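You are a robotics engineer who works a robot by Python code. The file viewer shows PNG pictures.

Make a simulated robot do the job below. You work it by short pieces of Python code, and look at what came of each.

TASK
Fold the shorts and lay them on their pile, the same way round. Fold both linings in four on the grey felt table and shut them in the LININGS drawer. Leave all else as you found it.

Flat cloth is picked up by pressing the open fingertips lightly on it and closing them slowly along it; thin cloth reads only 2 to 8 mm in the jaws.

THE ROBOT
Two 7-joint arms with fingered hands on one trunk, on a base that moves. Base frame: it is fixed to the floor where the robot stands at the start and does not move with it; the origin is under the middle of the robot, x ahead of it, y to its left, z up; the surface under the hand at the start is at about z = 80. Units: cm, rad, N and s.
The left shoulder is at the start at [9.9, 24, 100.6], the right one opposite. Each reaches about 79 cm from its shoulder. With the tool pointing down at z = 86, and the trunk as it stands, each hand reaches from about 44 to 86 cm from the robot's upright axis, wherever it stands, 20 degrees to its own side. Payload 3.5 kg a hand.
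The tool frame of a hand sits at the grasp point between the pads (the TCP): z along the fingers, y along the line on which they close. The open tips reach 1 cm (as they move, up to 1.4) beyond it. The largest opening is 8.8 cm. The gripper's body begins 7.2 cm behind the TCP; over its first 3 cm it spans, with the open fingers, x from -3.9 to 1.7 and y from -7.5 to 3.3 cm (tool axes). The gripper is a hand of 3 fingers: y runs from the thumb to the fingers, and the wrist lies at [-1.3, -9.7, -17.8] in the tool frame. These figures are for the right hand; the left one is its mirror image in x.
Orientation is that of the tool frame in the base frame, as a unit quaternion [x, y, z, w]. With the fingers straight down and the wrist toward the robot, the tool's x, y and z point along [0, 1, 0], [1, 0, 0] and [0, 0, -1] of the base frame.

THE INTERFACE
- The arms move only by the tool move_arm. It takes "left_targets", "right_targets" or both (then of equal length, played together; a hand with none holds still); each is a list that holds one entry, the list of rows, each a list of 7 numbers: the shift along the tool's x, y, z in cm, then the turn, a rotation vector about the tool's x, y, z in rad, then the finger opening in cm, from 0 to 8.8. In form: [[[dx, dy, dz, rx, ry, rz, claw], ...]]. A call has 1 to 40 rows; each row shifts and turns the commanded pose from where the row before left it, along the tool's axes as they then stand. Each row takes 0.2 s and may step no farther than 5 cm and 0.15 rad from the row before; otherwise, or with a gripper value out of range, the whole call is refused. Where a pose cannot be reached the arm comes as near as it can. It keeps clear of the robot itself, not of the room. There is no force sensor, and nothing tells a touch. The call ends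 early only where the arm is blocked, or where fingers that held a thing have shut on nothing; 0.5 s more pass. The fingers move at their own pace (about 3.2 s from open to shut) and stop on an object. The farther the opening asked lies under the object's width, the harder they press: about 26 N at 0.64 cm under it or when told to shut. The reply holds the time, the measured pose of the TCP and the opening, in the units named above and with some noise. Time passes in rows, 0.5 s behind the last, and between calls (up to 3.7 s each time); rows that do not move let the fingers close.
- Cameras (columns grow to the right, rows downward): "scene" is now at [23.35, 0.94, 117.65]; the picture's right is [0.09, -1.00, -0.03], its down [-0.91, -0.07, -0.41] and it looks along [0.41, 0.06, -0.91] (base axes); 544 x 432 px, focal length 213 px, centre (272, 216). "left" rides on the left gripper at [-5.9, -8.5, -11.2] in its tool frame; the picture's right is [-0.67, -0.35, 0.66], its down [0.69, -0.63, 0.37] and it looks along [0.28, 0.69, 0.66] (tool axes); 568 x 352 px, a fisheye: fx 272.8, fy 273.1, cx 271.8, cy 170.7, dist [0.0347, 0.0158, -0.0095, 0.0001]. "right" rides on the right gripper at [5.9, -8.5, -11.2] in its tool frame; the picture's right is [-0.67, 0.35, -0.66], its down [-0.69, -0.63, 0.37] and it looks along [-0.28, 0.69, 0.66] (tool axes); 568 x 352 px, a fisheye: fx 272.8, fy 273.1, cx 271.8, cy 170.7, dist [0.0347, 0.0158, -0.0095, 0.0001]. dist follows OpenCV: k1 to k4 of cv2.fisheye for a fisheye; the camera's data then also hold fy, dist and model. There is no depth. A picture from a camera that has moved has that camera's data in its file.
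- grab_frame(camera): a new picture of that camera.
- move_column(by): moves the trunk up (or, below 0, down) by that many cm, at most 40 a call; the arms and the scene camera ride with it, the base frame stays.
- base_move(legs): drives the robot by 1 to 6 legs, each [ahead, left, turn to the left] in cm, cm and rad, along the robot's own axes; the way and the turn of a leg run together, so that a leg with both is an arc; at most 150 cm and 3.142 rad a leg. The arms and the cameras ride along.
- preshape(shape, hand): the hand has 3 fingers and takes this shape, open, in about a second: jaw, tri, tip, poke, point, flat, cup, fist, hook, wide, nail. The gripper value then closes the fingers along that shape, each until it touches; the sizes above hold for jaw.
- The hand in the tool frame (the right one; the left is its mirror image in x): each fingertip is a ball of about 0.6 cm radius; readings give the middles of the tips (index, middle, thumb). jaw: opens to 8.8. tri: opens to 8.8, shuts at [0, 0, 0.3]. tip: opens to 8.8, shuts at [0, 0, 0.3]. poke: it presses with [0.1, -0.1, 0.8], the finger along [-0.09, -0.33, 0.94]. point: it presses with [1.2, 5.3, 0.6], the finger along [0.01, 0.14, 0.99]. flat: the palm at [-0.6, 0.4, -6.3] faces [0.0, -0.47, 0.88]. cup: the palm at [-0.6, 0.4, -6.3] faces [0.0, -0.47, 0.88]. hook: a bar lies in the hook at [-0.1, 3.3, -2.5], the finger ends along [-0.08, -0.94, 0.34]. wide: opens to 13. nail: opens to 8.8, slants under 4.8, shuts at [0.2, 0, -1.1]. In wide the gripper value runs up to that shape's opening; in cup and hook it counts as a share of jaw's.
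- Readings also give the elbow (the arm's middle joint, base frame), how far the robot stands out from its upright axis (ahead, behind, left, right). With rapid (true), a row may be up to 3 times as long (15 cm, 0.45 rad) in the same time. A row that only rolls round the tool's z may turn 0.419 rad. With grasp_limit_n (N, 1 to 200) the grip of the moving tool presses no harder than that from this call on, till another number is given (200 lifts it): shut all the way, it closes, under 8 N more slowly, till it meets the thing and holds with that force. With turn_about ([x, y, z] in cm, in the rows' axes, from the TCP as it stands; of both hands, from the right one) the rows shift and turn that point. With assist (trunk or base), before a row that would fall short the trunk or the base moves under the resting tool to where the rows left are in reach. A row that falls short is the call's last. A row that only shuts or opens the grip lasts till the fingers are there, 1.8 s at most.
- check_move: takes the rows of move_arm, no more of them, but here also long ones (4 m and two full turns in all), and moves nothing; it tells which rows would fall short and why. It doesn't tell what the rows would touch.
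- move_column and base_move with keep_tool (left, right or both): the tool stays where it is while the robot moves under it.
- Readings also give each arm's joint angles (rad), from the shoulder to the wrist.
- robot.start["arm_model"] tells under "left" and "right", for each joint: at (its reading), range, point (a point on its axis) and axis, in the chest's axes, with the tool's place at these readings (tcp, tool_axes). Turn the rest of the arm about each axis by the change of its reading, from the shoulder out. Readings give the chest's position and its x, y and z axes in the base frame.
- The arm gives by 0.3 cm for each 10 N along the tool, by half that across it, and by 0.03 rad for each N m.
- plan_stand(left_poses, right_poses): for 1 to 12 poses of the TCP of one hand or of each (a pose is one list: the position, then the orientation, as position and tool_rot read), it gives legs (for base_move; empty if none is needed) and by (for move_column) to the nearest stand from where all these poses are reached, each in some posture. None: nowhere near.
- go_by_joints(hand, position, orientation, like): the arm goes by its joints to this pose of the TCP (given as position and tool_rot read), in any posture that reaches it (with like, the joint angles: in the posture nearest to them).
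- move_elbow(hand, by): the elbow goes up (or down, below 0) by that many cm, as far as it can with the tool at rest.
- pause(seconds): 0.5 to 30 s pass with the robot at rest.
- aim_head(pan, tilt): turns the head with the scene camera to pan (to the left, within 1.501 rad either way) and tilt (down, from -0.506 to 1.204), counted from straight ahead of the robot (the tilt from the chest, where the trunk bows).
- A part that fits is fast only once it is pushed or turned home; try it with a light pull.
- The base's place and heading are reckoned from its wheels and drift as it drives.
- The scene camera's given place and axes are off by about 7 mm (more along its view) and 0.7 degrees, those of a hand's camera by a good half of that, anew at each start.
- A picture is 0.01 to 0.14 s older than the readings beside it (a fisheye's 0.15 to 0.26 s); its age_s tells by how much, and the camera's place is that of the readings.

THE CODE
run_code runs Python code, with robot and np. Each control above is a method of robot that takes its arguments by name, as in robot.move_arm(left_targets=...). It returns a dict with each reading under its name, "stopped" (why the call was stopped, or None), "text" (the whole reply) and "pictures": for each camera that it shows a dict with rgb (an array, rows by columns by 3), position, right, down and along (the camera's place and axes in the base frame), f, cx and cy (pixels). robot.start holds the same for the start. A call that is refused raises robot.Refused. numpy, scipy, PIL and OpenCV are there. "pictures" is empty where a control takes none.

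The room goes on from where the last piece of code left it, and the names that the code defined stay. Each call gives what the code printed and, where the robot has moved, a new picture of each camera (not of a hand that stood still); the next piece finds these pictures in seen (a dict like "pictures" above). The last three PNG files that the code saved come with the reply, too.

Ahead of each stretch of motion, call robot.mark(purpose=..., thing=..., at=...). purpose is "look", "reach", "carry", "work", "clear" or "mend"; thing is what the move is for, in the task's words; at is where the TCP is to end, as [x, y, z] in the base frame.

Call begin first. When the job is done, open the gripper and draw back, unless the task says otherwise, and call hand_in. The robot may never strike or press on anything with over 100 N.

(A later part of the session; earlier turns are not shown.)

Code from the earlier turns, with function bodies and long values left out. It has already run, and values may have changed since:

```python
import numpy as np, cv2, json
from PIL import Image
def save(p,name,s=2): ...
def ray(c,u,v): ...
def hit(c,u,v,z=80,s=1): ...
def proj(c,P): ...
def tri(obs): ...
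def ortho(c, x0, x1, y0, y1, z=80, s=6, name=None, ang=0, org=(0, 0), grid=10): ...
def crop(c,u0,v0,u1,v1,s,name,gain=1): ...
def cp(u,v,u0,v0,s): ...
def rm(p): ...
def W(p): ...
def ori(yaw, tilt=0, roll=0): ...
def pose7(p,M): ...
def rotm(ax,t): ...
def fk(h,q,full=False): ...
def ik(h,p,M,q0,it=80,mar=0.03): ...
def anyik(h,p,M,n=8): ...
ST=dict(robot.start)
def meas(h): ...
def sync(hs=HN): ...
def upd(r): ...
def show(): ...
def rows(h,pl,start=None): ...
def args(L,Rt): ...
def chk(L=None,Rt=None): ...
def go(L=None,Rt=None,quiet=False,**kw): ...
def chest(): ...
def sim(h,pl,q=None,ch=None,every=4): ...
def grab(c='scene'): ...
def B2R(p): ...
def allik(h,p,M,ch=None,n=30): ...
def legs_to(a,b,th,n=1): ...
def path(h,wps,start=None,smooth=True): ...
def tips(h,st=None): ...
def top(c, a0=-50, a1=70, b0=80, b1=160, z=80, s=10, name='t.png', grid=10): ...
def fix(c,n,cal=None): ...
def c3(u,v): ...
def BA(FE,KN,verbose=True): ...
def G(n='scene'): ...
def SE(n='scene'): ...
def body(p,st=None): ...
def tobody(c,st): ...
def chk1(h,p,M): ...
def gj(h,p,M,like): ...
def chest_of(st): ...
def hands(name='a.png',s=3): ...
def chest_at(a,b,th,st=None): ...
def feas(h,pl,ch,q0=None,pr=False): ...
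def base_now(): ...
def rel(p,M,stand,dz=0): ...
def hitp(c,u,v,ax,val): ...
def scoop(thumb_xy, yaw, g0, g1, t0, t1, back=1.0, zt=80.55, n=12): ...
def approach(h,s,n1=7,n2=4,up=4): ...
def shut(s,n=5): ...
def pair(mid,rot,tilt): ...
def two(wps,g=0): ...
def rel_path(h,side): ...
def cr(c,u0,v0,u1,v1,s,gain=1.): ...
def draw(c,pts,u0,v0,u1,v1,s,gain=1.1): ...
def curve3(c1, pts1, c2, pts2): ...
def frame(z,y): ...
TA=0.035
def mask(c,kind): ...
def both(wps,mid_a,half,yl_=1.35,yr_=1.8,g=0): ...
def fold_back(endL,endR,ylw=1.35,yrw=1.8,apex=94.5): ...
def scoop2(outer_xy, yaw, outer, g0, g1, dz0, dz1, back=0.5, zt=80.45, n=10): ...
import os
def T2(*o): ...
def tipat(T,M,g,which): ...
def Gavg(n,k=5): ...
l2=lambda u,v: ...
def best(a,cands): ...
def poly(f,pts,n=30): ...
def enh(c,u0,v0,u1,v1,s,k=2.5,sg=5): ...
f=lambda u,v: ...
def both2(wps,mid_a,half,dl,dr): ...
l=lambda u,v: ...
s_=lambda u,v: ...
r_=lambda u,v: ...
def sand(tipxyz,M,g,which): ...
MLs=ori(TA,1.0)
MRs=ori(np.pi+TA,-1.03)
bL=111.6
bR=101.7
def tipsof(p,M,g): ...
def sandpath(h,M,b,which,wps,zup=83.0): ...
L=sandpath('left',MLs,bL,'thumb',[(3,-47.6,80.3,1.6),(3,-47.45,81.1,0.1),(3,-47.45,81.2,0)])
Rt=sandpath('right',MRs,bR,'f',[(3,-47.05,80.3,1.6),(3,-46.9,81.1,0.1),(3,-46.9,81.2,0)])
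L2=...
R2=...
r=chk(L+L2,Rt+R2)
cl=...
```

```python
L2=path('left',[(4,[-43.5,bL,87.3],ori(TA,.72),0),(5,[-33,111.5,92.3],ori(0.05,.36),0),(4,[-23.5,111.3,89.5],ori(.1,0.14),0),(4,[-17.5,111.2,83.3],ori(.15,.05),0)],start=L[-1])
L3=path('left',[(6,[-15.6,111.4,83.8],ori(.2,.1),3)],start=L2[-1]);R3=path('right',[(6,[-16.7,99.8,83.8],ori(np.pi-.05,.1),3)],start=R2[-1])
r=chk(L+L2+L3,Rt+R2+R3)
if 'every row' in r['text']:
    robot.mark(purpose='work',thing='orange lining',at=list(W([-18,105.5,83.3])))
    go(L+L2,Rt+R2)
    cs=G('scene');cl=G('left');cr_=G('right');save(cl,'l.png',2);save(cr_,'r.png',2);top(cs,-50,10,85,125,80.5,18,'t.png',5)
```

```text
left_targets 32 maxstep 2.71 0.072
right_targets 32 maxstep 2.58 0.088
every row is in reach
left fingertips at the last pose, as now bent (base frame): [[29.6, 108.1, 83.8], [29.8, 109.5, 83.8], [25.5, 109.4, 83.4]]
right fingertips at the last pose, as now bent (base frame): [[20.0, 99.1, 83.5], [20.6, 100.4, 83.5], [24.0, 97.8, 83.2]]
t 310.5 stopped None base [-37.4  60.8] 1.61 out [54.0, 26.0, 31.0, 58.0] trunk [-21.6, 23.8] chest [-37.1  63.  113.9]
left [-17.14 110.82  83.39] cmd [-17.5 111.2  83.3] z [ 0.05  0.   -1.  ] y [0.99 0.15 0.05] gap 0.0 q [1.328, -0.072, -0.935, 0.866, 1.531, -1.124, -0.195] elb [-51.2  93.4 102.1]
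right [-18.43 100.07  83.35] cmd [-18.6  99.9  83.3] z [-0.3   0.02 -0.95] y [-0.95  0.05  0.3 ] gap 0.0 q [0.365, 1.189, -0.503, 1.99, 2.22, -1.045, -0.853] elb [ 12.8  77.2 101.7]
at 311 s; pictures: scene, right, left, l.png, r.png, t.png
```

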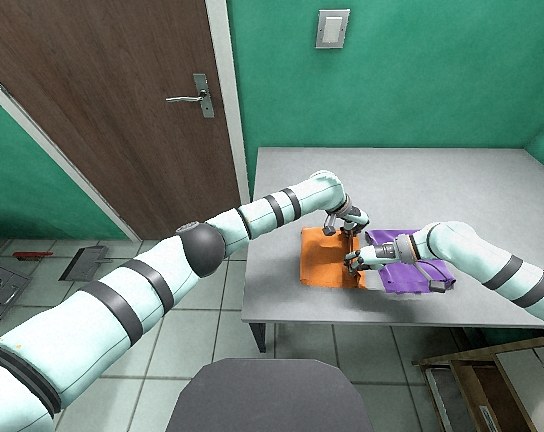

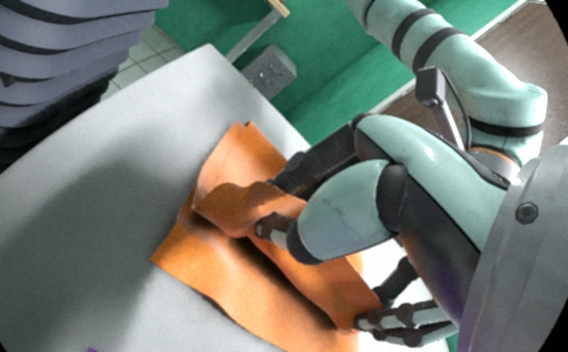

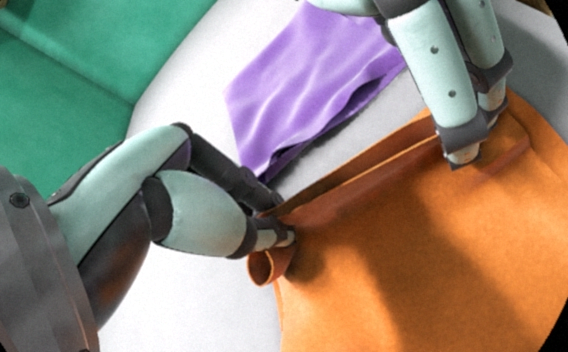

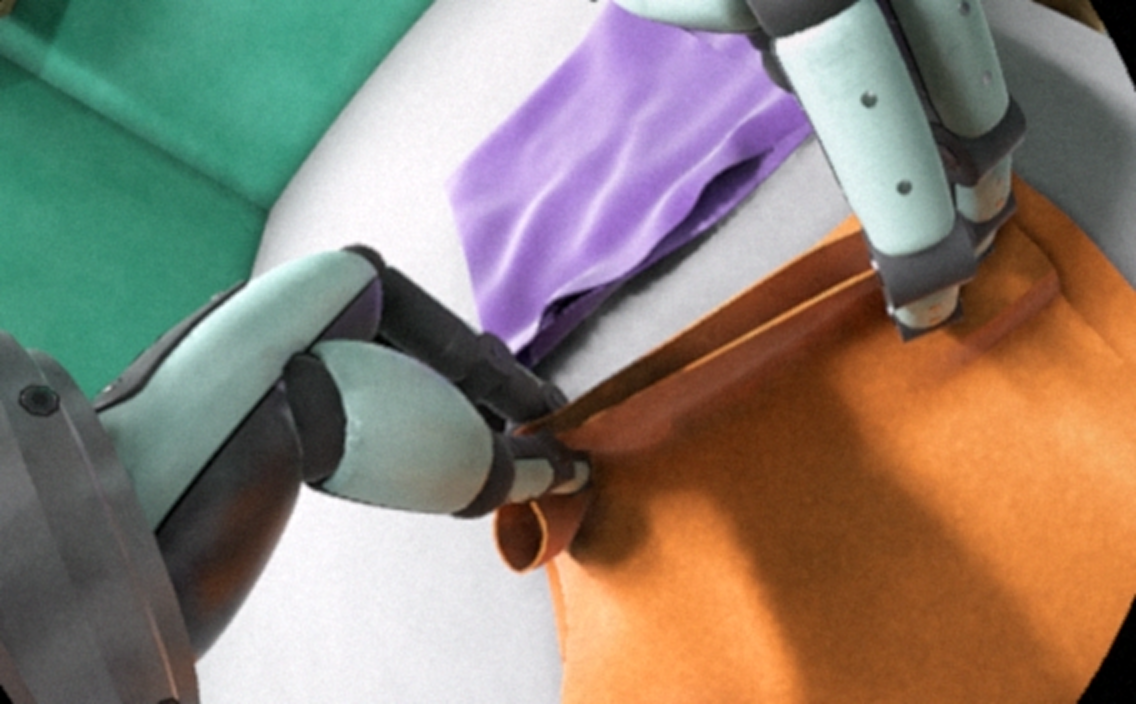

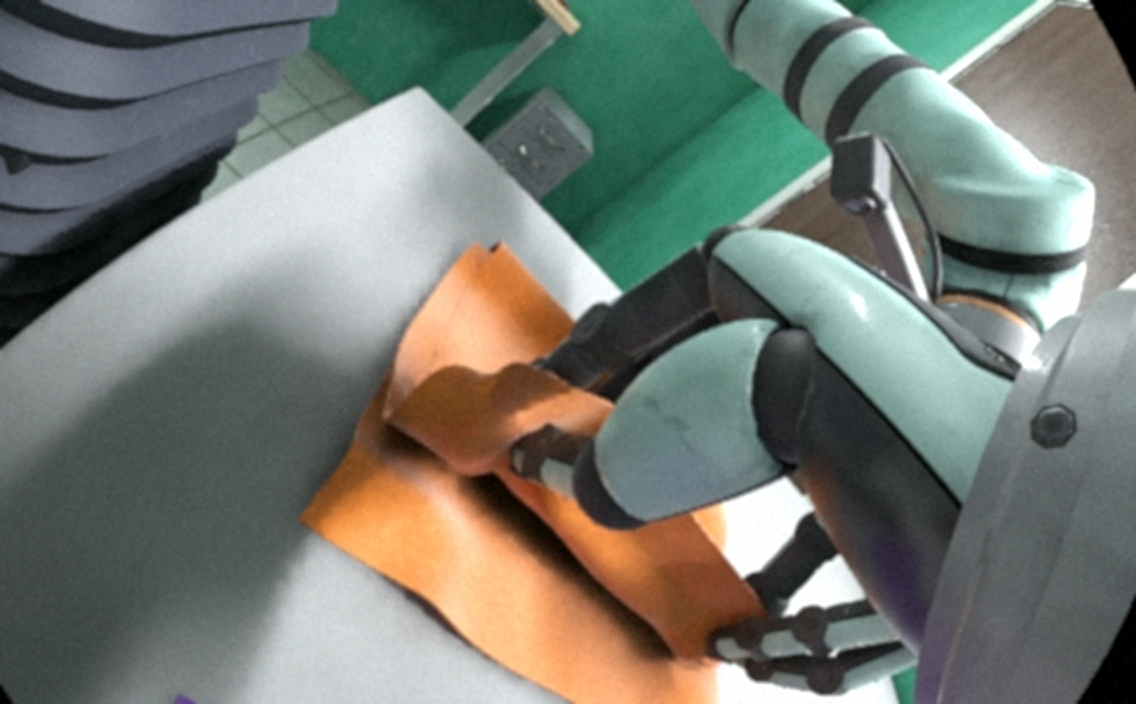

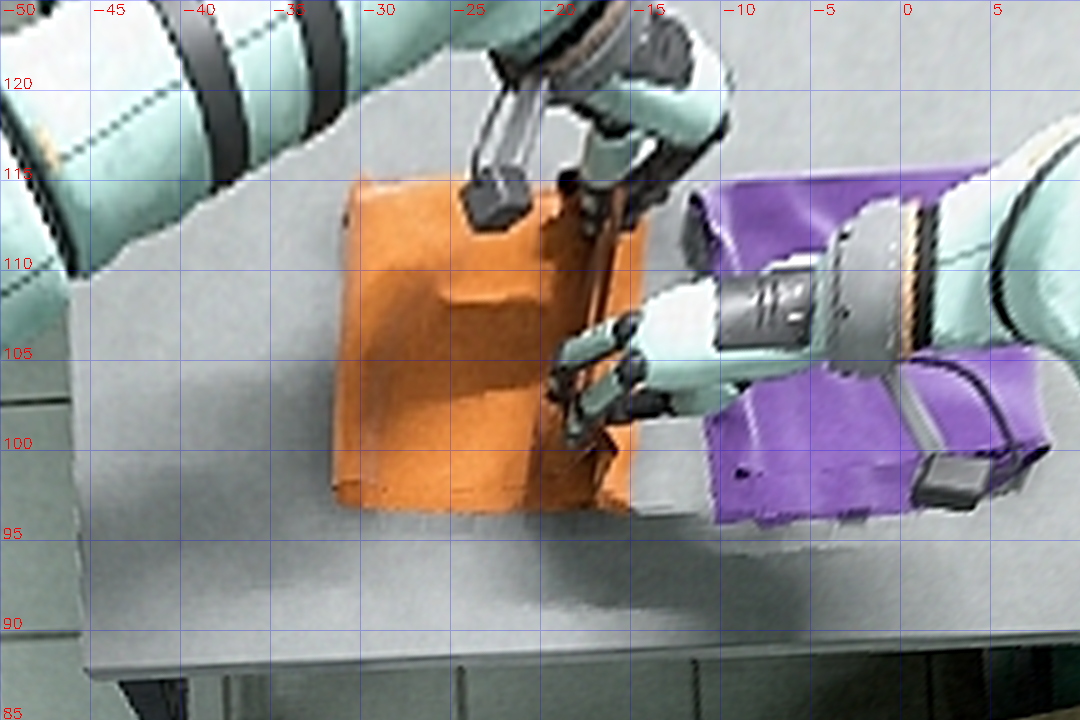

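```python
L=path('left',[(6,[-15.5,111.2,83.5],ori(.2,.12),2.6),(3,[-13.0,111.4,84.6],ori(.25,.22),3.2),(5,[-16,110,96],ori(.3,.2),4)])
Rt=path('right',[(6,[-16.5,99.8,83.5],ori(np.pi-.05,0.05),2.6),(3,[-13.5,99.8,84.6],ori(np.pi-.05,-.1),3.2),(5,[-3,103,93],ori(np.pi,.1),4)])
r=chk(L,Rt)
if 'every row' in r['text']:
    robot.mark(purpose='clear',thing='orange lining',at=list(W([-10,106,95])))
    go(L,Rt)
    cs=G('scene');cl=G('left');cr_=G('right');save(cl,'l.png',2);save(cr_,'r.png',2);top(cs,-50,10,85,125,80.5,18,'t.png',5)
print({k:v for k,v in robot.start.items() if 'chest' in k or 'trunk' in k})
C,A=chest();print(fk('left',np.array(ST['left_joint angles']),True)[2]@A.T+C,A)
```

```text
left_targets 14 maxstep 3.2 0.037
right_targets 14 maxstep 3.58 0.05
every row is in reach
left fingertips at the last pose, as now bent (base frame): [[26.9, 107.2, 95.7], [26.9, 108.7, 95.6], [26.3, 107.9, 95.7]]
right fingertips at the last pose, as now bent (base frame): [[35.5, 96.0, 92.6], [35.8, 97.8, 92.6], [36.2, 96.6, 92.9]]
t 314.5 stopped None base [-37.4  60.8] 1.61 out [51.0, 26.0, 30.0, 60.0] trunk [-21.6, 23.8] chest [-37.1  62.9 114. ]
left [-16.01 109.97  96.05] cmd [-16. 110.  96.] z [ 0.19  0.06 -0.98] y [0.94 0.29 0.2 ] gap 4.01 q [1.672, 0.222, -1.292, 1.276, 1.623, -0.801, 0.321] elb [-56.2  97.6 113. ]
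right [ -3.05 102.84  92.92] cmd [ -3. 103.  93.] z [-0.1 -0.  -1. ] y [-1.   0.   0.1] gap 3.95 q [0.438, 1.581, -0.398, 1.77, 2.716, -1.452, -0.965] elb [ 15.6  76.2 113.7]
{'trunk travel left (down, up)': [-10.5, 34.9], 'chest position': [6.88, 0.14, 101.51], 'chest axes': [[0.948, -0.0004, -0.3182], [0.0, 1.0, -0.0013], [0.3182, 0.0013, 0.948]]}
[[-54.44944103  65.77489804 113.50638214]
 [-60.61754014  67.78187958 115.29961344]
 [-60.06364941  76.78235591 114.61636318]
 [-55.87874962  97.5718351  112.97494037]
 [-47.64634256 102.46964824 112.44071158]
 [-28.73916976 106.91613907 111.69711497]
 [-24.80329147 108.15883268 108.06583769]] [[-0.04199161 -0.99910794 -0.00447584]
 [ 0.98743313 -0.04218322  0.15230359]
 [-0.15235653  0.00197588  0.98832362]]
at 315 s; pictures: scene, right, left, l.png, r.png, t.png
```

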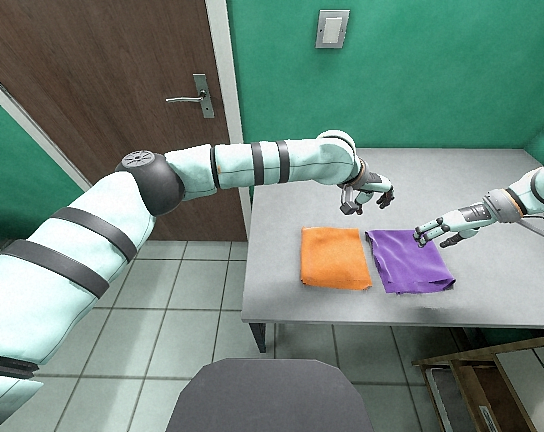

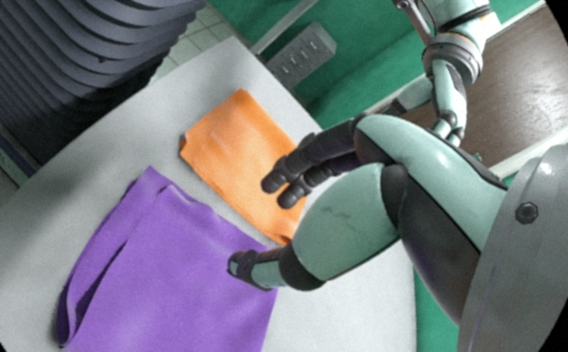

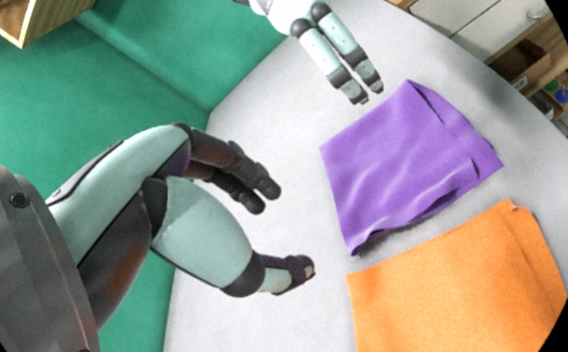

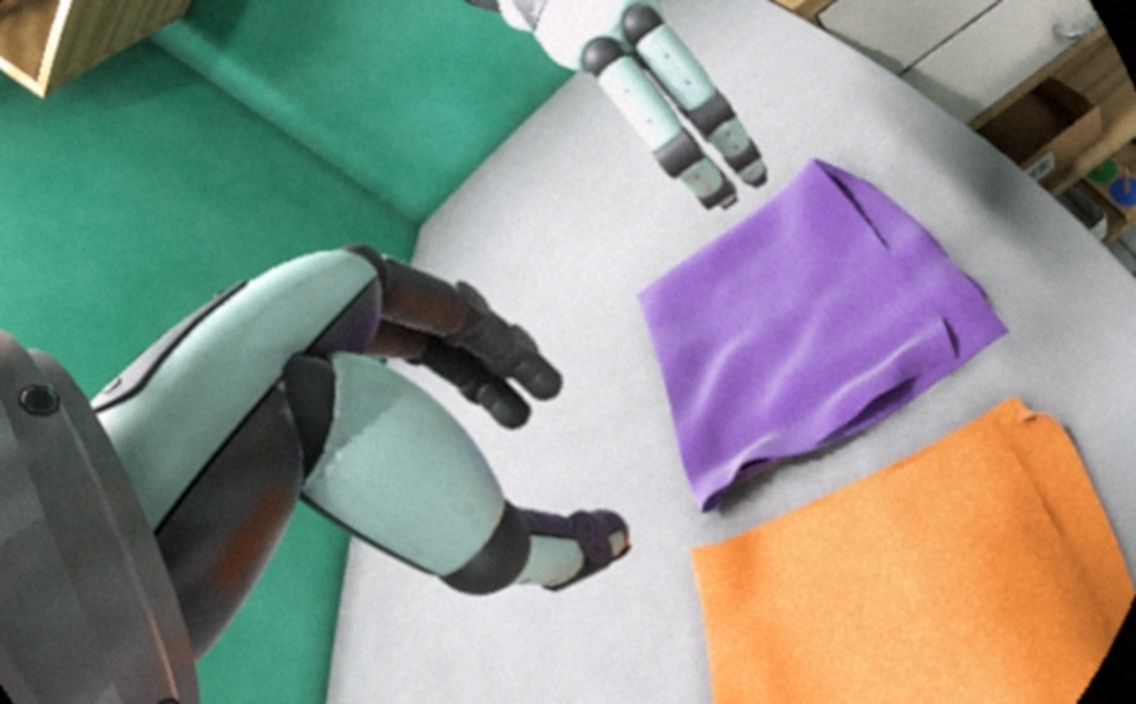

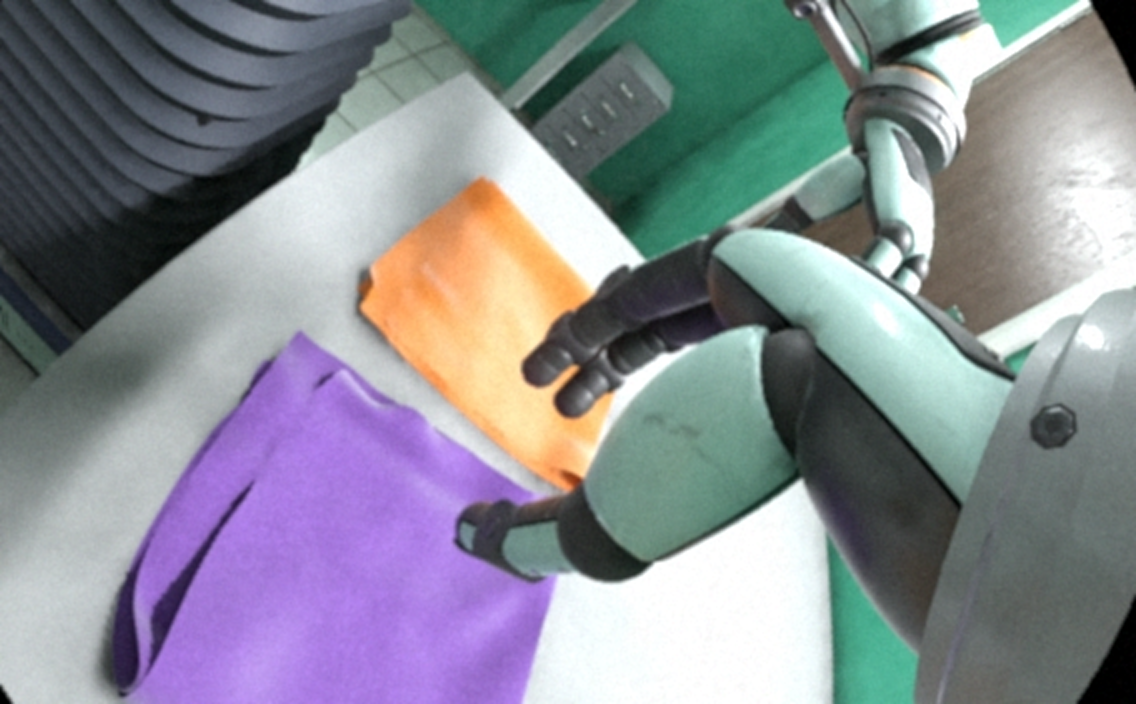

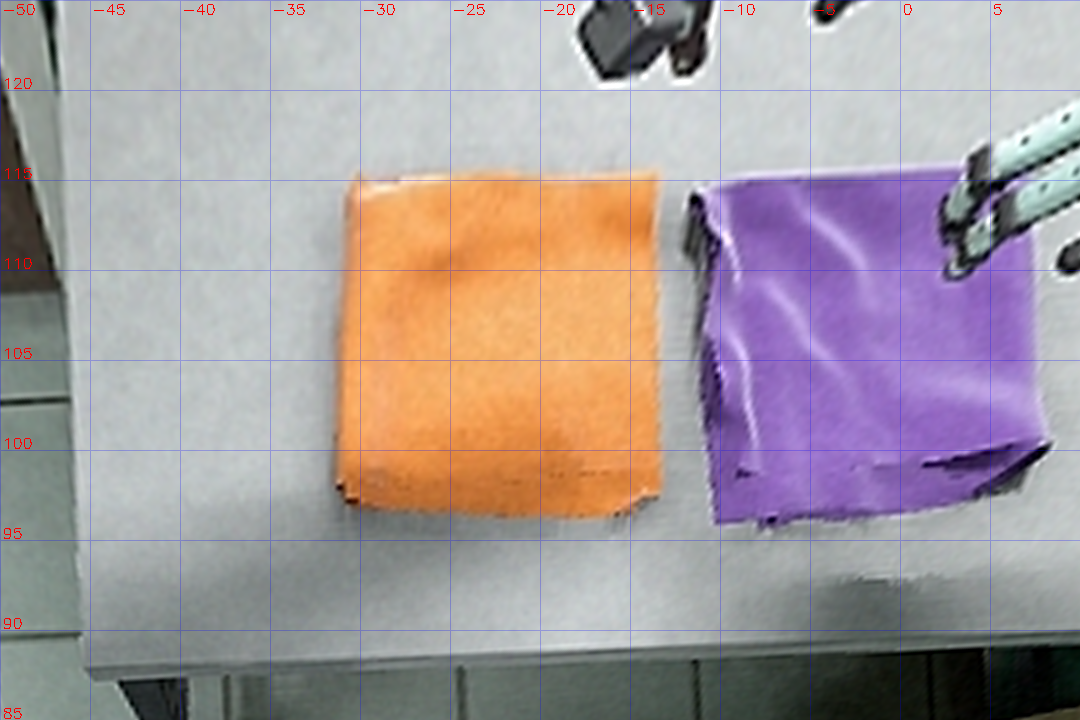

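```python
def chest_by(a,b,th,by):
    k=-by/11.1;x=2.1+4.78*k;z=114-12.5*k;p=.153+.171*k;Q=rotm([0,0,1],th)
    return Q@np.array([x,0,0])+[a,b,z],Q@rotm([0,1,0],p)
qL0=np.array([0.9,0.6,-0.65,1.5,0.8,-1.2,0.9]);qR0=qL0.copy()
def P(*a): return np.array(a,float)
H=[(P(20,51,70),ori(.035,.6)),(P(31,51,56.5),ori(.035,.75)),(P(18,51,56.5),ori(.035,.75)),(P(6,50,56.5),ori(.035,.75))]
RL=[(P(15,30,85),ori(1.4,.1)),(P(21,50,68),ori(1.6,.1)),(P(21,34,55),ori(1.6,.4))]
LF=[(P(0,80,98),ori(0,.2)),(P(-29,106,90),ori(0,.3)),(P(-29,106,81.3),ori(0,.4)),(P(-20,103,102),ori(-.3,.2))]
LL=[(P(10,70,98),ori(-.8,.1)),(P(21,53,68),ori(-1.54,.1)),(P(21,69,55),ori(-1.54,.4))]
LR=[(P(10,70,98),ori(-.8,.1)),(P(21,72,68),ori(-1.54,0)),(P(21,55,55),ori(-1.54,-.35))]
for a0,b0,by in [(-38,42,-11),(-38,42,-16),(-38,42,-21),(-34,42,-16),(-34,42,-21),(-42,42,-21)]:
    ch=chest_by(a0,b0,.035,by)
    print(a0,b0,by,'H',feas('left',H,ch,qL0),'RL',feas('right',RL,ch,qR0),'LF',feas('left',LF,ch,qL0),'LL',feas('left',LL,ch,qL0),'LR',feas('left',LR,ch,qL0))
ch=chest_by(-36,42,.035,-18)
for h,pl in (('left',H),('right',RL),('left',LF),('left',LL),('left',LR)): feas(h,pl,ch,qL0,True);print()
```

```text
-38 42 -11 H (np.float64(0.01), np.float64(0.58), 71) RL (np.float64(0.02), np.float64(0.51), 81) LF (np.float64(0.35), np.float64(0.03), 79) LL (np.float64(2.12), np.float64(0.33), 83) LR (np.float64(0.01), np.float64(0.46), 82)
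-38 42 -16 H (np.float64(0.01), np.float64(0.42), 66) RL (np.float64(0.02), np.float64(0.55), 73) LF (np.float64(3.11), np.float64(0.03), 76) LL (np.float64(0.02), np.float64(0.42), 76) LR (np.float64(0.02), np.float64(0.42), 76)
-38 42 -21 H (np.float64(0.01), np.float64(0.25), 61) RL (np.float64(0.02), np.float64(0.5), 68) LF (np.float64(5.87), np.float64(0.03), 77) LL (np.float64(0.01), np.float64(0.24), 70) LR (np.float64(0.02), np.float64(0.24), 72)
-34 42 -16 H (np.float64(0.02), np.float64(0.3), 66) RL (np.float64(0.0), np.float64(0.39), 72) LF (np.float64(4.83), np.float64(0.03), 80) LL (np.float64(0.02), np.float64(0.35), 75) LR (np.float64(0.02), np.float64(0.35), 75)
-34 42 -21 H (np.float64(0.01), np.float64(0.13), 61) RL (np.float64(0.02), np.float64(0.37), 67) LF (np.float64(7.6), np.float64(0.03), 79) LL (np.float64(0.01), np.float64(0.16), 72) LR (np.float64(0.01), np.float64(0.16), 70)
-42 42 -21 H (np.float64(0.01), np.float64(0.37), 60) RL (np.float64(0.01), np.float64(0.51), 69) LF (np.float64(4.27), np.float64(0.03), 74) LL (np.float64(0.01), np.float64(0.32), 72) LR (np.float64(0.01), np.float64(0.32), 72)
left [20. 51. 70.] [ 0.76  0.41 -0.68  2.23  0.05 -1.74  1.44] 0.0 [-10.  74.  66.]
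left [31.  51.  56.5] [ 0.9   0.43 -0.86  1.49 -0.5  -1.13  1.85] 0.02 [-6. 73. 67.]
left [18.  51.  56.5] [ 0.59  0.48 -0.92  1.89 -0.6  -1.35  1.83] 0.01 [-15.  77.  65.]
left [ 6.  50.  56.5] [ 0.34  0.48 -1.09  2.09 -0.81 -1.5   1.88] 0.0 [-24.  77.  64.]

right [15. 30. 85.] [ 1.31  1.21 -0.4   2.06  2.28 -1.57  0.21] 0.0 [ 1. -3. 89.]
right [21. 50. 68.] [ 1.38  0.47 -0.73  1.48  1.76 -1.45 -0.15] 0.0 [ 7. 16. 78.]
right [21. 34. 55.] [ 0.89  0.63 -0.45  1.34  2.11 -1.36 -0.96] 0.0 [-3.  6. 71.]

left [ 0. 80. 98.] [ 0.08  1.47  1.46  2.35  2.53 -2.23  1.48] 0.0 [-24.  97.  92.]
left [-29. 106.  90.] [-0.69  0.69  1.88  1.53  2.83 -2.18 -0.08] 0.18 [-48.  85.  87.]
left [-29.  106.   81.3] [-0.46  0.55  1.81  1.56  2.73 -2.2  -0.2 ] 0.0 [-46.  83.  79.]
left [-20. 103. 102.] [-0.92  0.99  2.05  1.51  2.83 -2.05 -0.03] 5.23 [-44.  89.  96.]

left [10. 70. 98.] [ 0.99  1.7   0.21  2.04  2.55 -1.67  0.54] 0.02 [-14.  95.  98.]
left [21. 53. 68.] [ 1.17  0.79 -0.55  1.64  2.02 -1.57 -0.32] 0.0 [-0. 82. 78.]
left [21. 69. 55.] [ 0.88  0.78 -0.29  1.06  2.42 -1.73 -1.12] 0.01 [-6. 84. 73.]

left [10. 70. 98.] [ 0.99  1.7   0.21  2.04  2.55 -1.67  0.54] 0.02 [-14.  95.  98.]
left [21. 72. 68.] [ 0.97  0.96 -0.18  1.5   2.27 -2.   -0.47] 0.01 [-5. 87. 79.]
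left [21. 55. 55.] [ 1.09  0.52 -0.58  1.45  1.57 -1.86 -0.23] 0.01 [-1. 75. 72.]
at 315 s; pictures: none, as the robot has not moved
```

```python
top(cs,0,70,40,110,80,10,'t.png',5)
Rt=path('right',[(7,[7,83,92],ori(np.pi,-.35),4),(8,[16,63,74],ori(np.pi+TA,-.85),4)])
R2=path('right',[(6,[24.5,53.5,60.5],ori(np.pi+TA,-1.1),4),(4,[31.8,53,56.3],ori(np.pi+TA,-1.1),4),(10,[7,52.2,56.3],ori(np.pi+TA,-1.1),4)],start=Rt[-1])
r=chk(None,Rt+R2);sim('right',Rt+R2,every=3)
```

```text
right_targets 35 maxstep 4.55 0.064
every row is in reach
right fingertips at the last pose, as now bent (base frame): [[24.9, 45.5, 53.8], [25.4, 46.8, 53.8], [27.3, 45.1, 58.5]]
right 2 [ 0.6 95.9 92.8] [ 0.15  2.04 -0.43  2.    2.83 -1.1  -1.33] err 0.02 elb [ 14.  73. 126.]
right 5 [ 5.6 85.9 92.2] [ 0.43  2.4  -1.03  2.28  2.8  -0.83 -1.69] err 0.0 elb [  9.  68. 134.]
right 8 [ 9.8 77.  89.1] [ 0.37  2.51 -1.34  2.43  2.5  -0.47 -1.92] err 0.02 elb [  7.  67. 136.]
right 11 [13.8 68.  80.3] [-0.47  2.26 -1.08  2.38  2.29  0.34 -2.28] err 0.01 elb [ 12.  75. 128.]
right 14 [16. 63. 74.] [-0.16  1.9  -1.46  2.26  2.6   0.69 -2.97] err 0.18 elb [ 16.  70. 120.]
right 17 [19.4 57.7 67.4] [ 0.06  1.6  -1.83  1.96  2.43  0.9  -2.89] err 0.0 elb [ 17.  69. 111.]
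right 20 [24.5 53.5 60.5] [-0.03  1.32 -1.81  1.52  2.41  0.9  -2.76] err 0.0 elb [ 15.  66. 103.]
right 23 [31.  53.1 56.7] [-0.08  1.17 -1.74  1.08  2.29  0.6  -2.44] err 0.01 elb [ 14.  64. 100.]
right 26 [29.6 52.8 56.3] [-0.08  1.16 -1.75  1.11  2.33  0.64 -2.5 ] err 0.01 elb [13. 64. 99.]
right 29 [20.8 52.5 56.3] [-0.03  1.15 -1.81  1.42  2.45  0.96 -2.82] err 0.0 elb [13. 65. 99.]
right 32 [11.  52.3 56.3] [ 0.08  1.02 -1.98  1.62  2.48  1.33 -2.97] err 0.01 elb [11. 67. 95.]
right 34 [ 7.  52.2 56.3] [ 0.18  0.91 -2.11  1.66  2.51  1.49 -2.97] err 0.0 elb [ 9. 69. 93.]
at 315 s; pictures: scene, t.png
```

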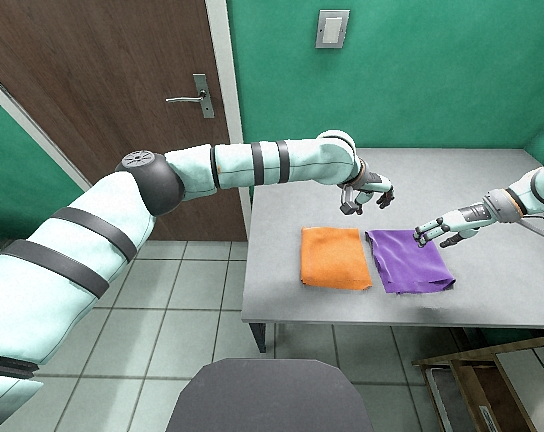

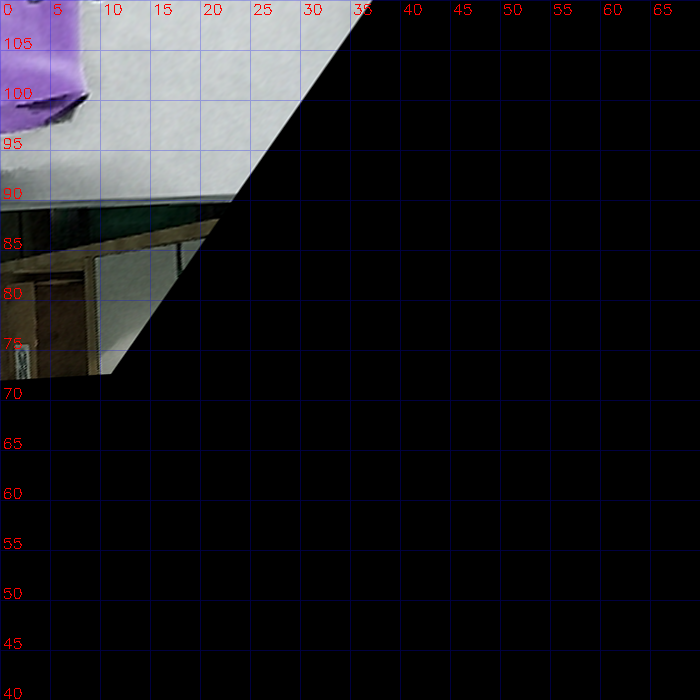

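```python
def legs_from(p0,t0,a,b,th):
    d=np.array([a,b])-np.array(p0);dt=th-t0;c,s=np.cos(t0),np.sin(t0);db=np.array([c*d[0]+s*d[1],-s*d[0]+c*d[1]])
    if abs(dt)>1e-4:
        V=np.array([[np.sin(dt),-(1-np.cos(dt))],[1-np.cos(dt),np.sin(dt)]])/dt;db=np.linalg.solve(V,db)
    return [float(db[0]),float(db[1]),float(dt)]
a0,b0,t0=base_now()
lg=[legs_from((a0,b0),t0,-38,50,t0-.2),legs_from((-38,50),t0-.2,-40,33,.035)];print(lg)
robot.mark(purpose='reach',thing='LININGS drawer',at=list(W([31,52,56.5])))
r=upd(robot.base_move(legs=lg));sync();print(r['stopped']);show()
cs=Gavg('scene',3);cs_hi=cs;save(cs,'s.png',2)
```

```text
[[-10.85659421840439, -0.03748317270564808, -0.19999999999999996], [-13.803760408639132, -12.382780546104552, -1.3750000000000002]]
None
t 319.0 stopped None base [-40.1  33.4] 0.017 out [51.0, 26.0, 30.0, 60.0] trunk [-21.7, 23.7] chest [-38.2  33.2 114. ]
left [ 8.29 10.77 96.03] cmd [ 8.29 10.77 96.03] z [ 0.05 -0.19 -0.98] y [ 0.26 -0.94  0.2 ] gap 4.01 q [1.674, 0.22, -1.29, 1.271, 1.628, -0.806, 0.316] elb [ -2.9  51.4 113. ]
right [ 0.83 -1.93 92.88] cmd [ 0.83 -1.93 92.88] z [ 0.    0.1  -0.99] y [0.03 0.99 0.1 ] gap 3.95 q [0.442, 1.58, -0.4, 1.77, 2.712, -1.452, -0.962] elb [-26.3 -19.8 113.7]
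at 319 s; pictures: scene, right, left, s.png
```

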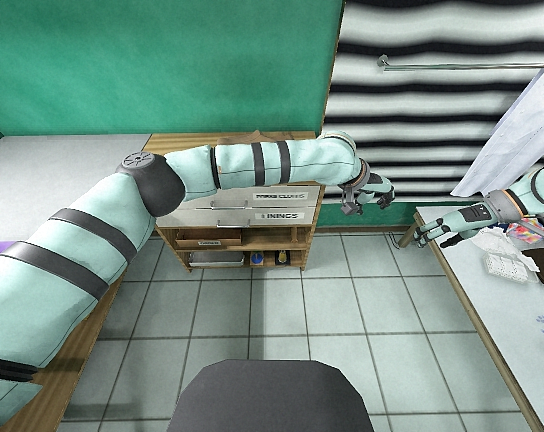

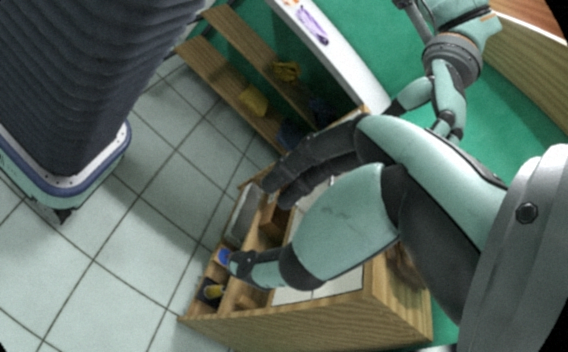

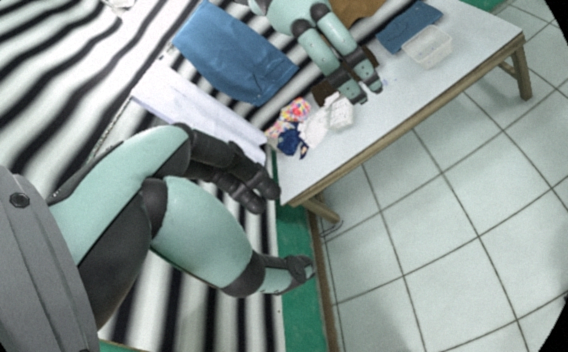

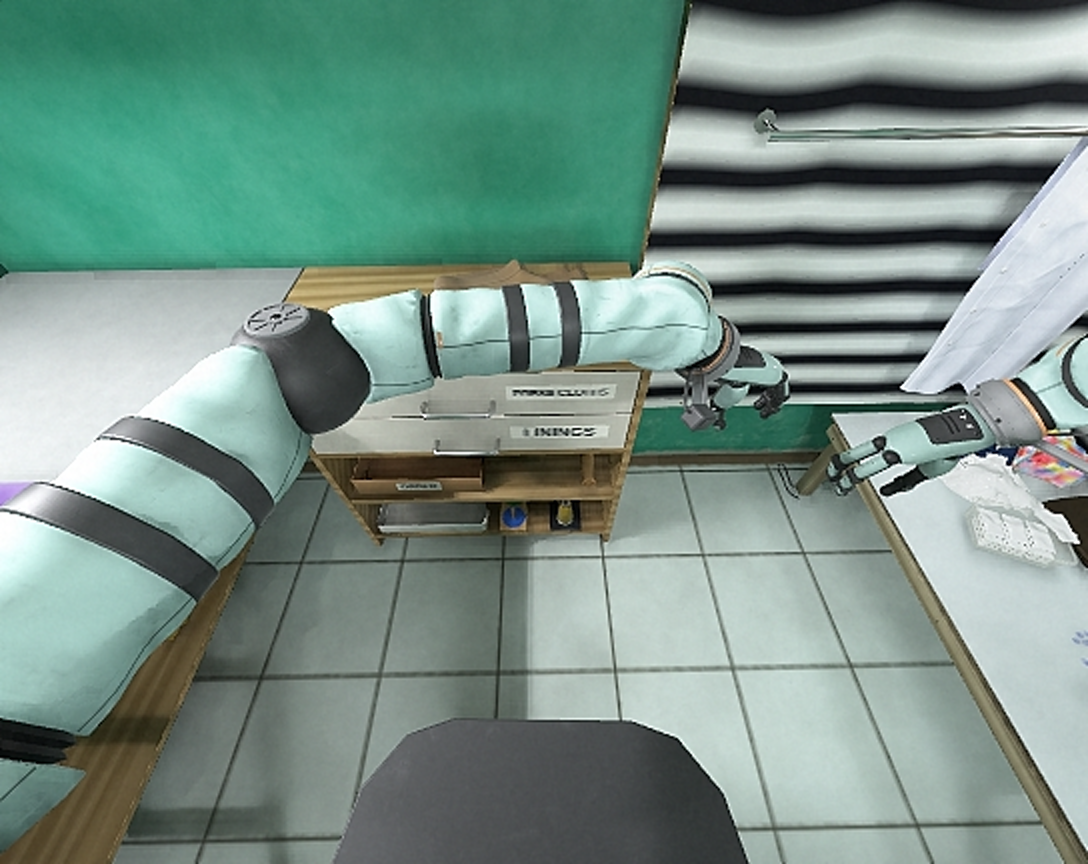

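```python
r=upd(robot.move_column(by=-13));sync();print(r['stopped']);show()
cs=Gavg('scene',4);cs_lo=cs
Image.fromarray(cr(cs_hi,200,190,330,240,9,1.)).save('a.png');Image.fromarray(cr(cs,130,60,360,220,5,1.)).save('b.png')
```

```text
None
t 321.2 stopped None base [-40.1  33.4] 0.019 out [52.0, 26.0, 30.0, 60.0] trunk [-8.7, 36.7] chest [-32.1  33.5  99.3]
left [ 8.21 10.91 83.29] cmd [ 8.21 10.91 83.29] z [ 0.06 -0.19 -0.98] y [ 0.27 -0.94  0.2 ] gap 4.01 q [1.756, 0.269, -1.1, 1.546, 1.408, -1.108, 0.646] elb [ 2.9 52.2 94.5]
right [ 0.74 -1.79 80.1 ] cmd [ 0.74 -1.79 80.1 ] z [ 0.    0.1  -0.99] y [0.03 0.99 0.1 ] gap 3.95 q [-0.056, 1.501, 0.419, 1.962, 2.69, -1.587, -0.785] elb [-26.4 -20.5  96.4]
at 321 s; pictures: scene, right, left, a.png, b.png
```

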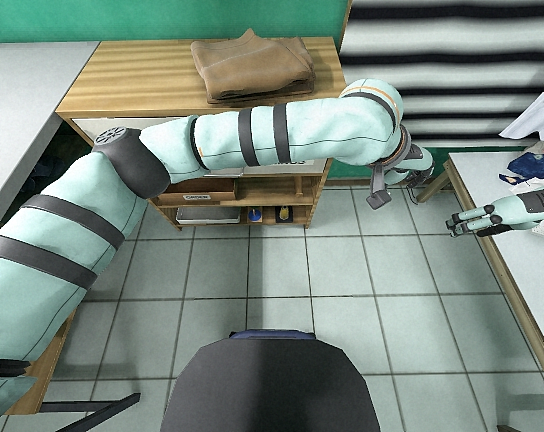

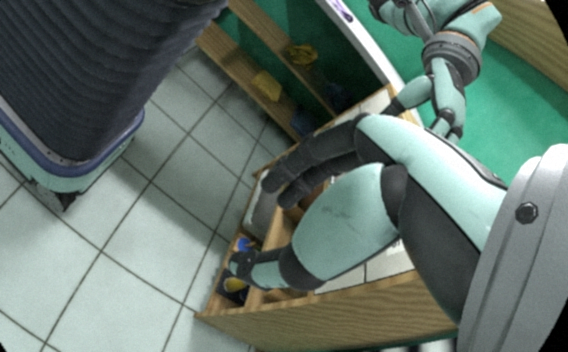

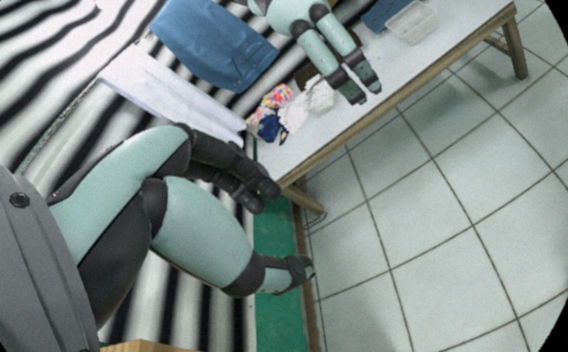

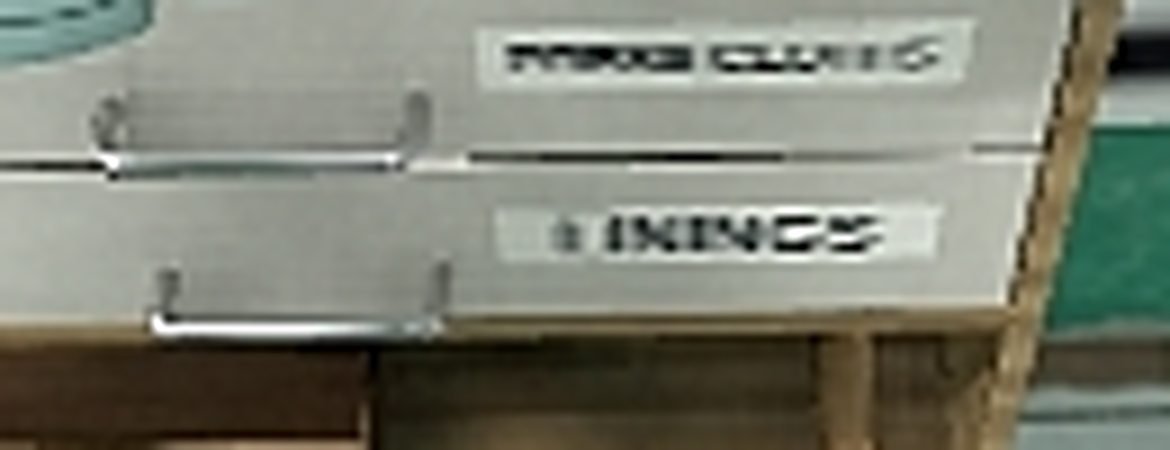

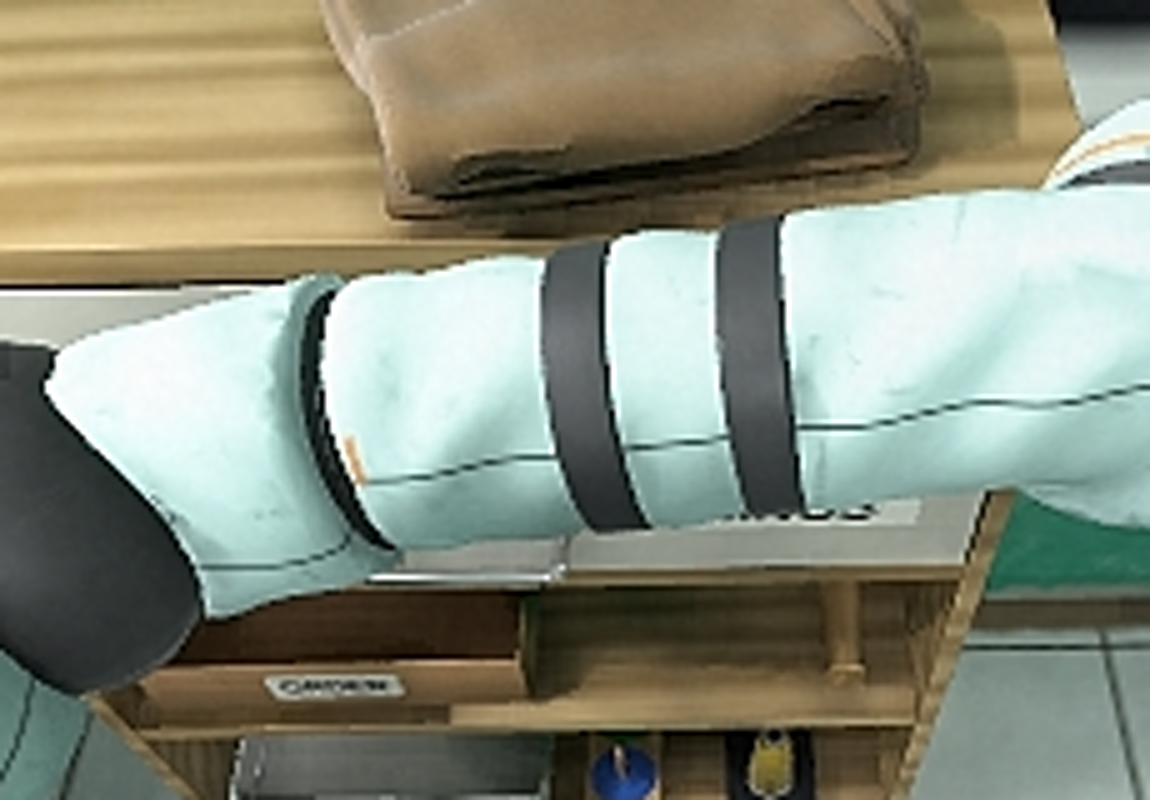

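```python
Image.fromarray(enh(cs,175,15,335,120,8,1.6,4)).save('a.png')
top(cs,25,75,10,70,85,16,'t.png',5)
h=lambda u,v:(cs_hi,*cp(u,v,200,190,9))
for nm,q in dict(barL=(155,325),barR=(438,328),postL=(170,275),postR=(443,268),ubarL=(110,165),ubarR=(400,163)).items():
    print(nm,[hitp(*h(*q),2,z) for z in ((56.5,57.3) if nm[0]!='u' else (69,69.7))])
T2(h(438,328),(cs,*cp(557,576,130,60,5)))
print('top front edge',[hitp(cs,*cp(u,v,130,60,5),2,80) for u,v in [(5,247),(400,240)]],hitp(cs,55,110,2,80))
```

```text
barL [array([30.9, 59.9, 56.5]), array([30.3, 59.6, 57.3])]
barR [array([31. , 45.7, 56.5]), array([30.4, 45.6, 57.3])]
postL [array([34. , 59.8, 56.5]), array([33.4, 59.5, 57.3])]
postR [array([34.8, 45.8, 56.5]), array([34.2, 45.7, 57.3])]
ubarL [array([30.6, 59.2, 69. ]), array([30. , 59. , 69.7])]
ubarR [array([31. , 46.2, 69. ]), array([30.4, 46.1, 69.7])]
[29.9 45.5 57.9] [array([-0.1,  0.1]), array([ 0.1, -0.1])]
top front edge [array([33.3, 71.4, 80. ]), array([34.1, 51. , 80. ])] [32.7 91.1 80. ]
at 321 s; pictures: a.png, t.png
```

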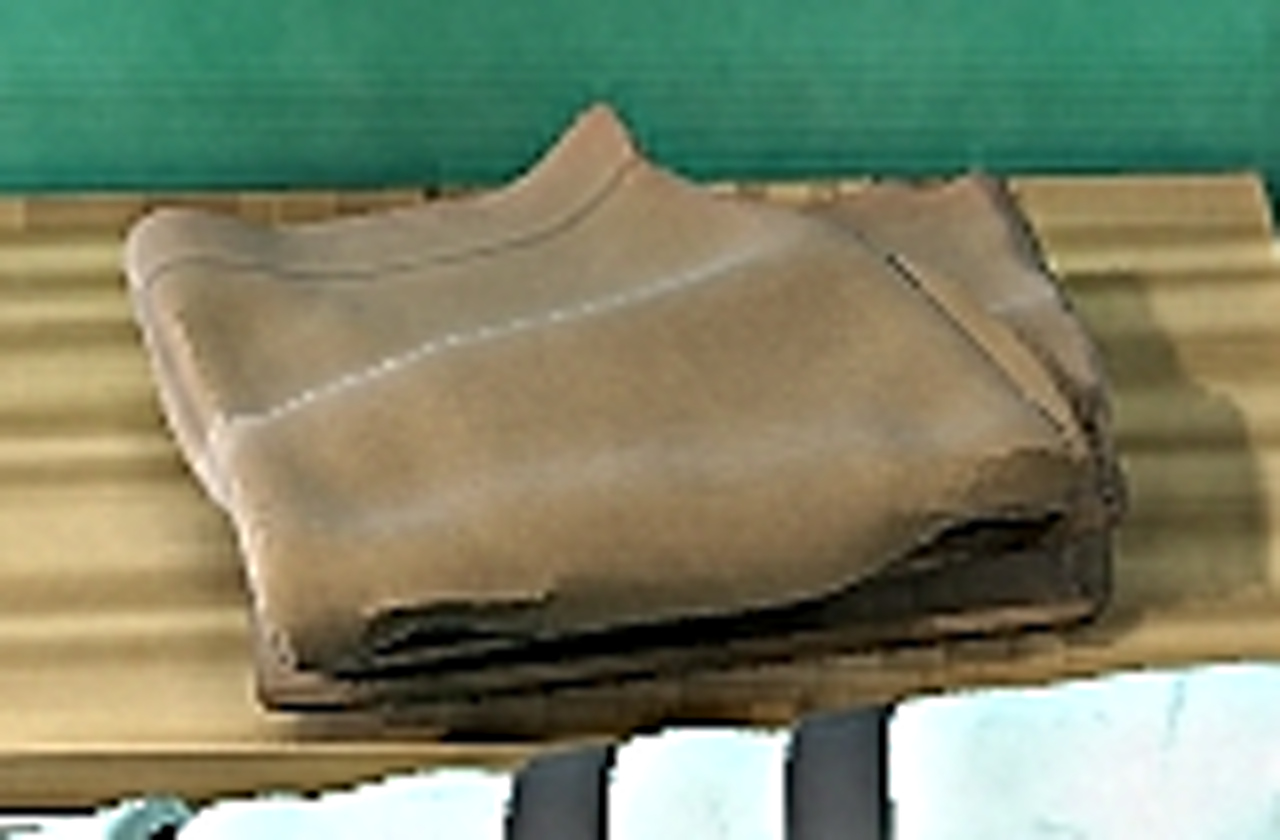

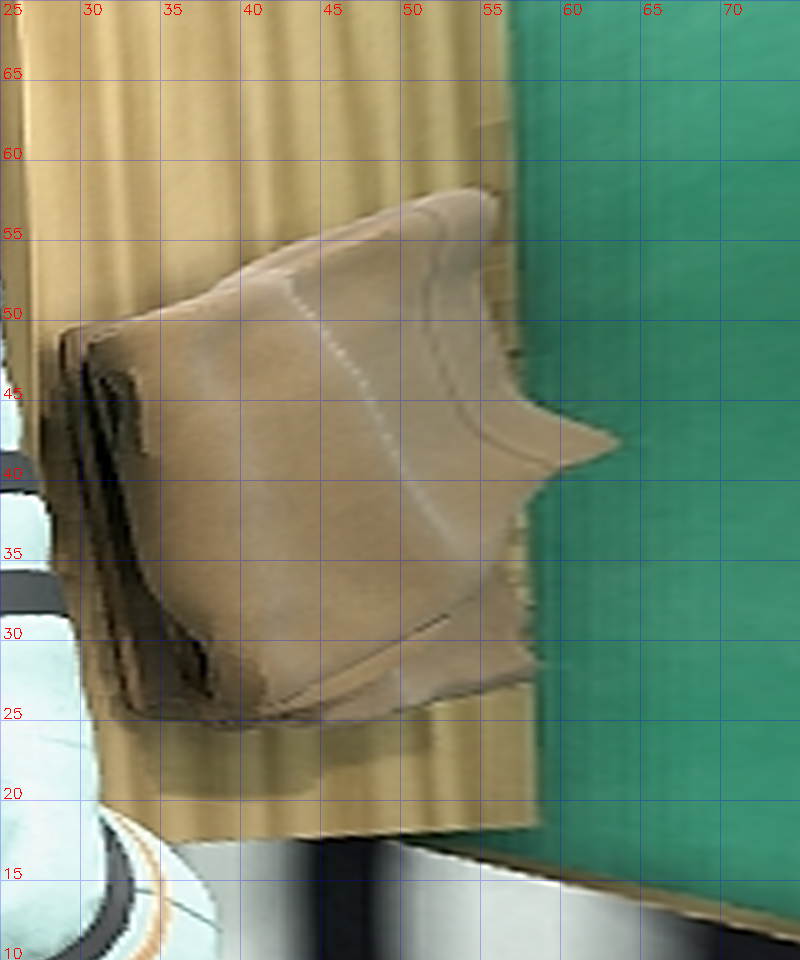

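```python
Image.fromarray(enh(cs_hi,205,120,310,150,12,1.6,4)).save('b.png')
for k,v in list(globals().items()):
    if isinstance(v,dict) and 'rgb' in v and 'position' in v: print(k,np.round(rm(v['position'])),np.asarray(v['rgb']).shape)
print(sorted(os.listdir('.'))[:80])
T2((cs,*cp(601,102,175,15,8)),(cs_hi,*f(515,260)))
```

```text
S1 [ 14.  16. 122.] (432, 544, 3)
S0 [ 21.  10. 118.] (432, 544, 3)
Rr [43. 24. 98.] (352, 568, 3)
L0 [16. 43. 83.] (352, 568, 3)
c [-14. 107. 111.] (352, 568, 3)
L1 [ 26.  37. 105.] (352, 568, 3)
R1 [ 42.  -5. 106.] (352, 568, 3)
S2 [ 14.  16. 122.] (432, 544, 3)
S3 [  2.  79. 121.] (432, 544, 3)
S3f [  2.  78. 121.] (432, 544, 3)
S4 [  5.  74. 118.] (432, 544, 3)
S5 [  5.  83. 103.] (432, 544, 3)
R4 [ 25. 108. 100.] (352, 568, 3)
L4 [ -6. 108. 100.] (352, 568, 3)
S6 [  2. 101. 108.] (432, 544, 3)
R5 [ 22. 122. 100.] (352, 568, 3)
L5 [-10. 119. 100.] (352, 568, 3)
R6 [ 32. 143.  95.] (352, 568, 3)
L6 [  2. 136.  95.] (352, 568, 3)
S7 [  2. 101. 108.] (432, 544, 3)
S8 [ -3.  70. 119.] (432, 544, 3)
R8 [ 27. 101. 116.] (352, 568, 3)
L8 [ -3. 102. 101.] (352, 568, 3)
S9 [ -3.  70. 119.] (432, 544, 3)
L9 [-16.  92. 103.] (352, 568, 3)
R9 [ 24.  90. 104.] (352, 568, 3)
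Sa [ 10.  86. 119.] (432, 544, 3)
Ra [ 40. 103. 104.] (352, 568, 3)
La [-18. 106.  98.] (352, 568, 3)
Rb [  3. 115. 102.] (352, 568, 3)
Sb [ 10.  87. 119.] (432, 544, 3)
Sc [ 14.  86. 118.] (432, 544, 3)
Sd [ 10.  76. 136.] (432, 544, 3)
Se [-12.  71. 134.] (432, 544, 3)
Re [  8. 101. 105.] (352, 568, 3)
Le [  7. 111. 105.] (352, 568, 3)
Sf [  2.  41. 134.] (432, 544, 3)
Rf [ 31.  34. 118.] (352, 568, 3)
Lf [ 32.  44. 118.] (352, 568, 3)
Sg [  2.  41. 134.] (432, 544, 3)
Rg [ 23.  26. 105.] (352, 568, 3)
Lg [ 23.  55. 105.] (352, 568, 3)
Sh [-15.  69. 134.] (432, 544, 3)
Lh [-28.  90. 105.] (352, 568, 3)
Rh [ -0.  90. 105.] (352, 568, 3)
L2f [-23.  91. 105.] (352, 568, 3)
Li [-42.  92. 102.] (352, 568, 3)
Si [-15.  69. 134.] (432, 544, 3)
Lj [-20.  94. 124.] (352, 568, 3)
Sj [ -2.  69. 134.] (432, 544, 3)
Rj [  3.  95. 124.] (352, 568, 3)
Sk [ -2.  69. 134.] (432, 544, 3)
Rk [ 22.  91. 101.] (352, 568, 3)
Lk [-15.  87. 103.] (352, 568, 3)
Sl [  6.  60. 134.] (432, 544, 3)
Sm [  4.  75. 134.] (432, 544, 3)
Rm [ 31.  94. 101.] (352, 568, 3)
Rn_ [33. 95. 97.] (352, 568, 3)
Ln_ [ 16. 105.  98.] (352, 568, 3)
Ro [33. 95. 90.] (352, 568, 3)
Lo [ 17. 104.  94.] (352, 568, 3)
Ra_ [31. 95. 92.] (352, 568, 3)
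cs [-15.  33. 116.] (432, 544, 3)
cl [-24. 101. 105.] (352, 568, 3)
cr_ [  6.  97. 103.] (352, 568, 3)
cs_old [  4.  75. 134.] (432, 544, 3)
cl_old [-26. 106. 106.] (352, 568, 3)
cs0 [-29.  76. 134.] (432, 544, 3)
a_ [-29.  76. 134.] (432, 544, 3)
b_ [-14. 107. 111.] (352, 568, 3)
cr_old [-14. 107. 111.] (352, 568, 3)
cs_hi [-25.  33. 134.] (432, 544, 3)
cs_lo [-15.  33. 116.] (432, 544, 3)
['.link', '.mark', '.new', '.shown', 'a.png', 'b.png', 'c.png', 'l.png', 'now.json', 'pics', 'printed.txt', 'r.png', 's.png', 't.png', 't2.png']
[58.2 41.7 87.2] [array([-0.,  0.]), array([ 0., -0.])]
at 321 s; pictures: b.png
```

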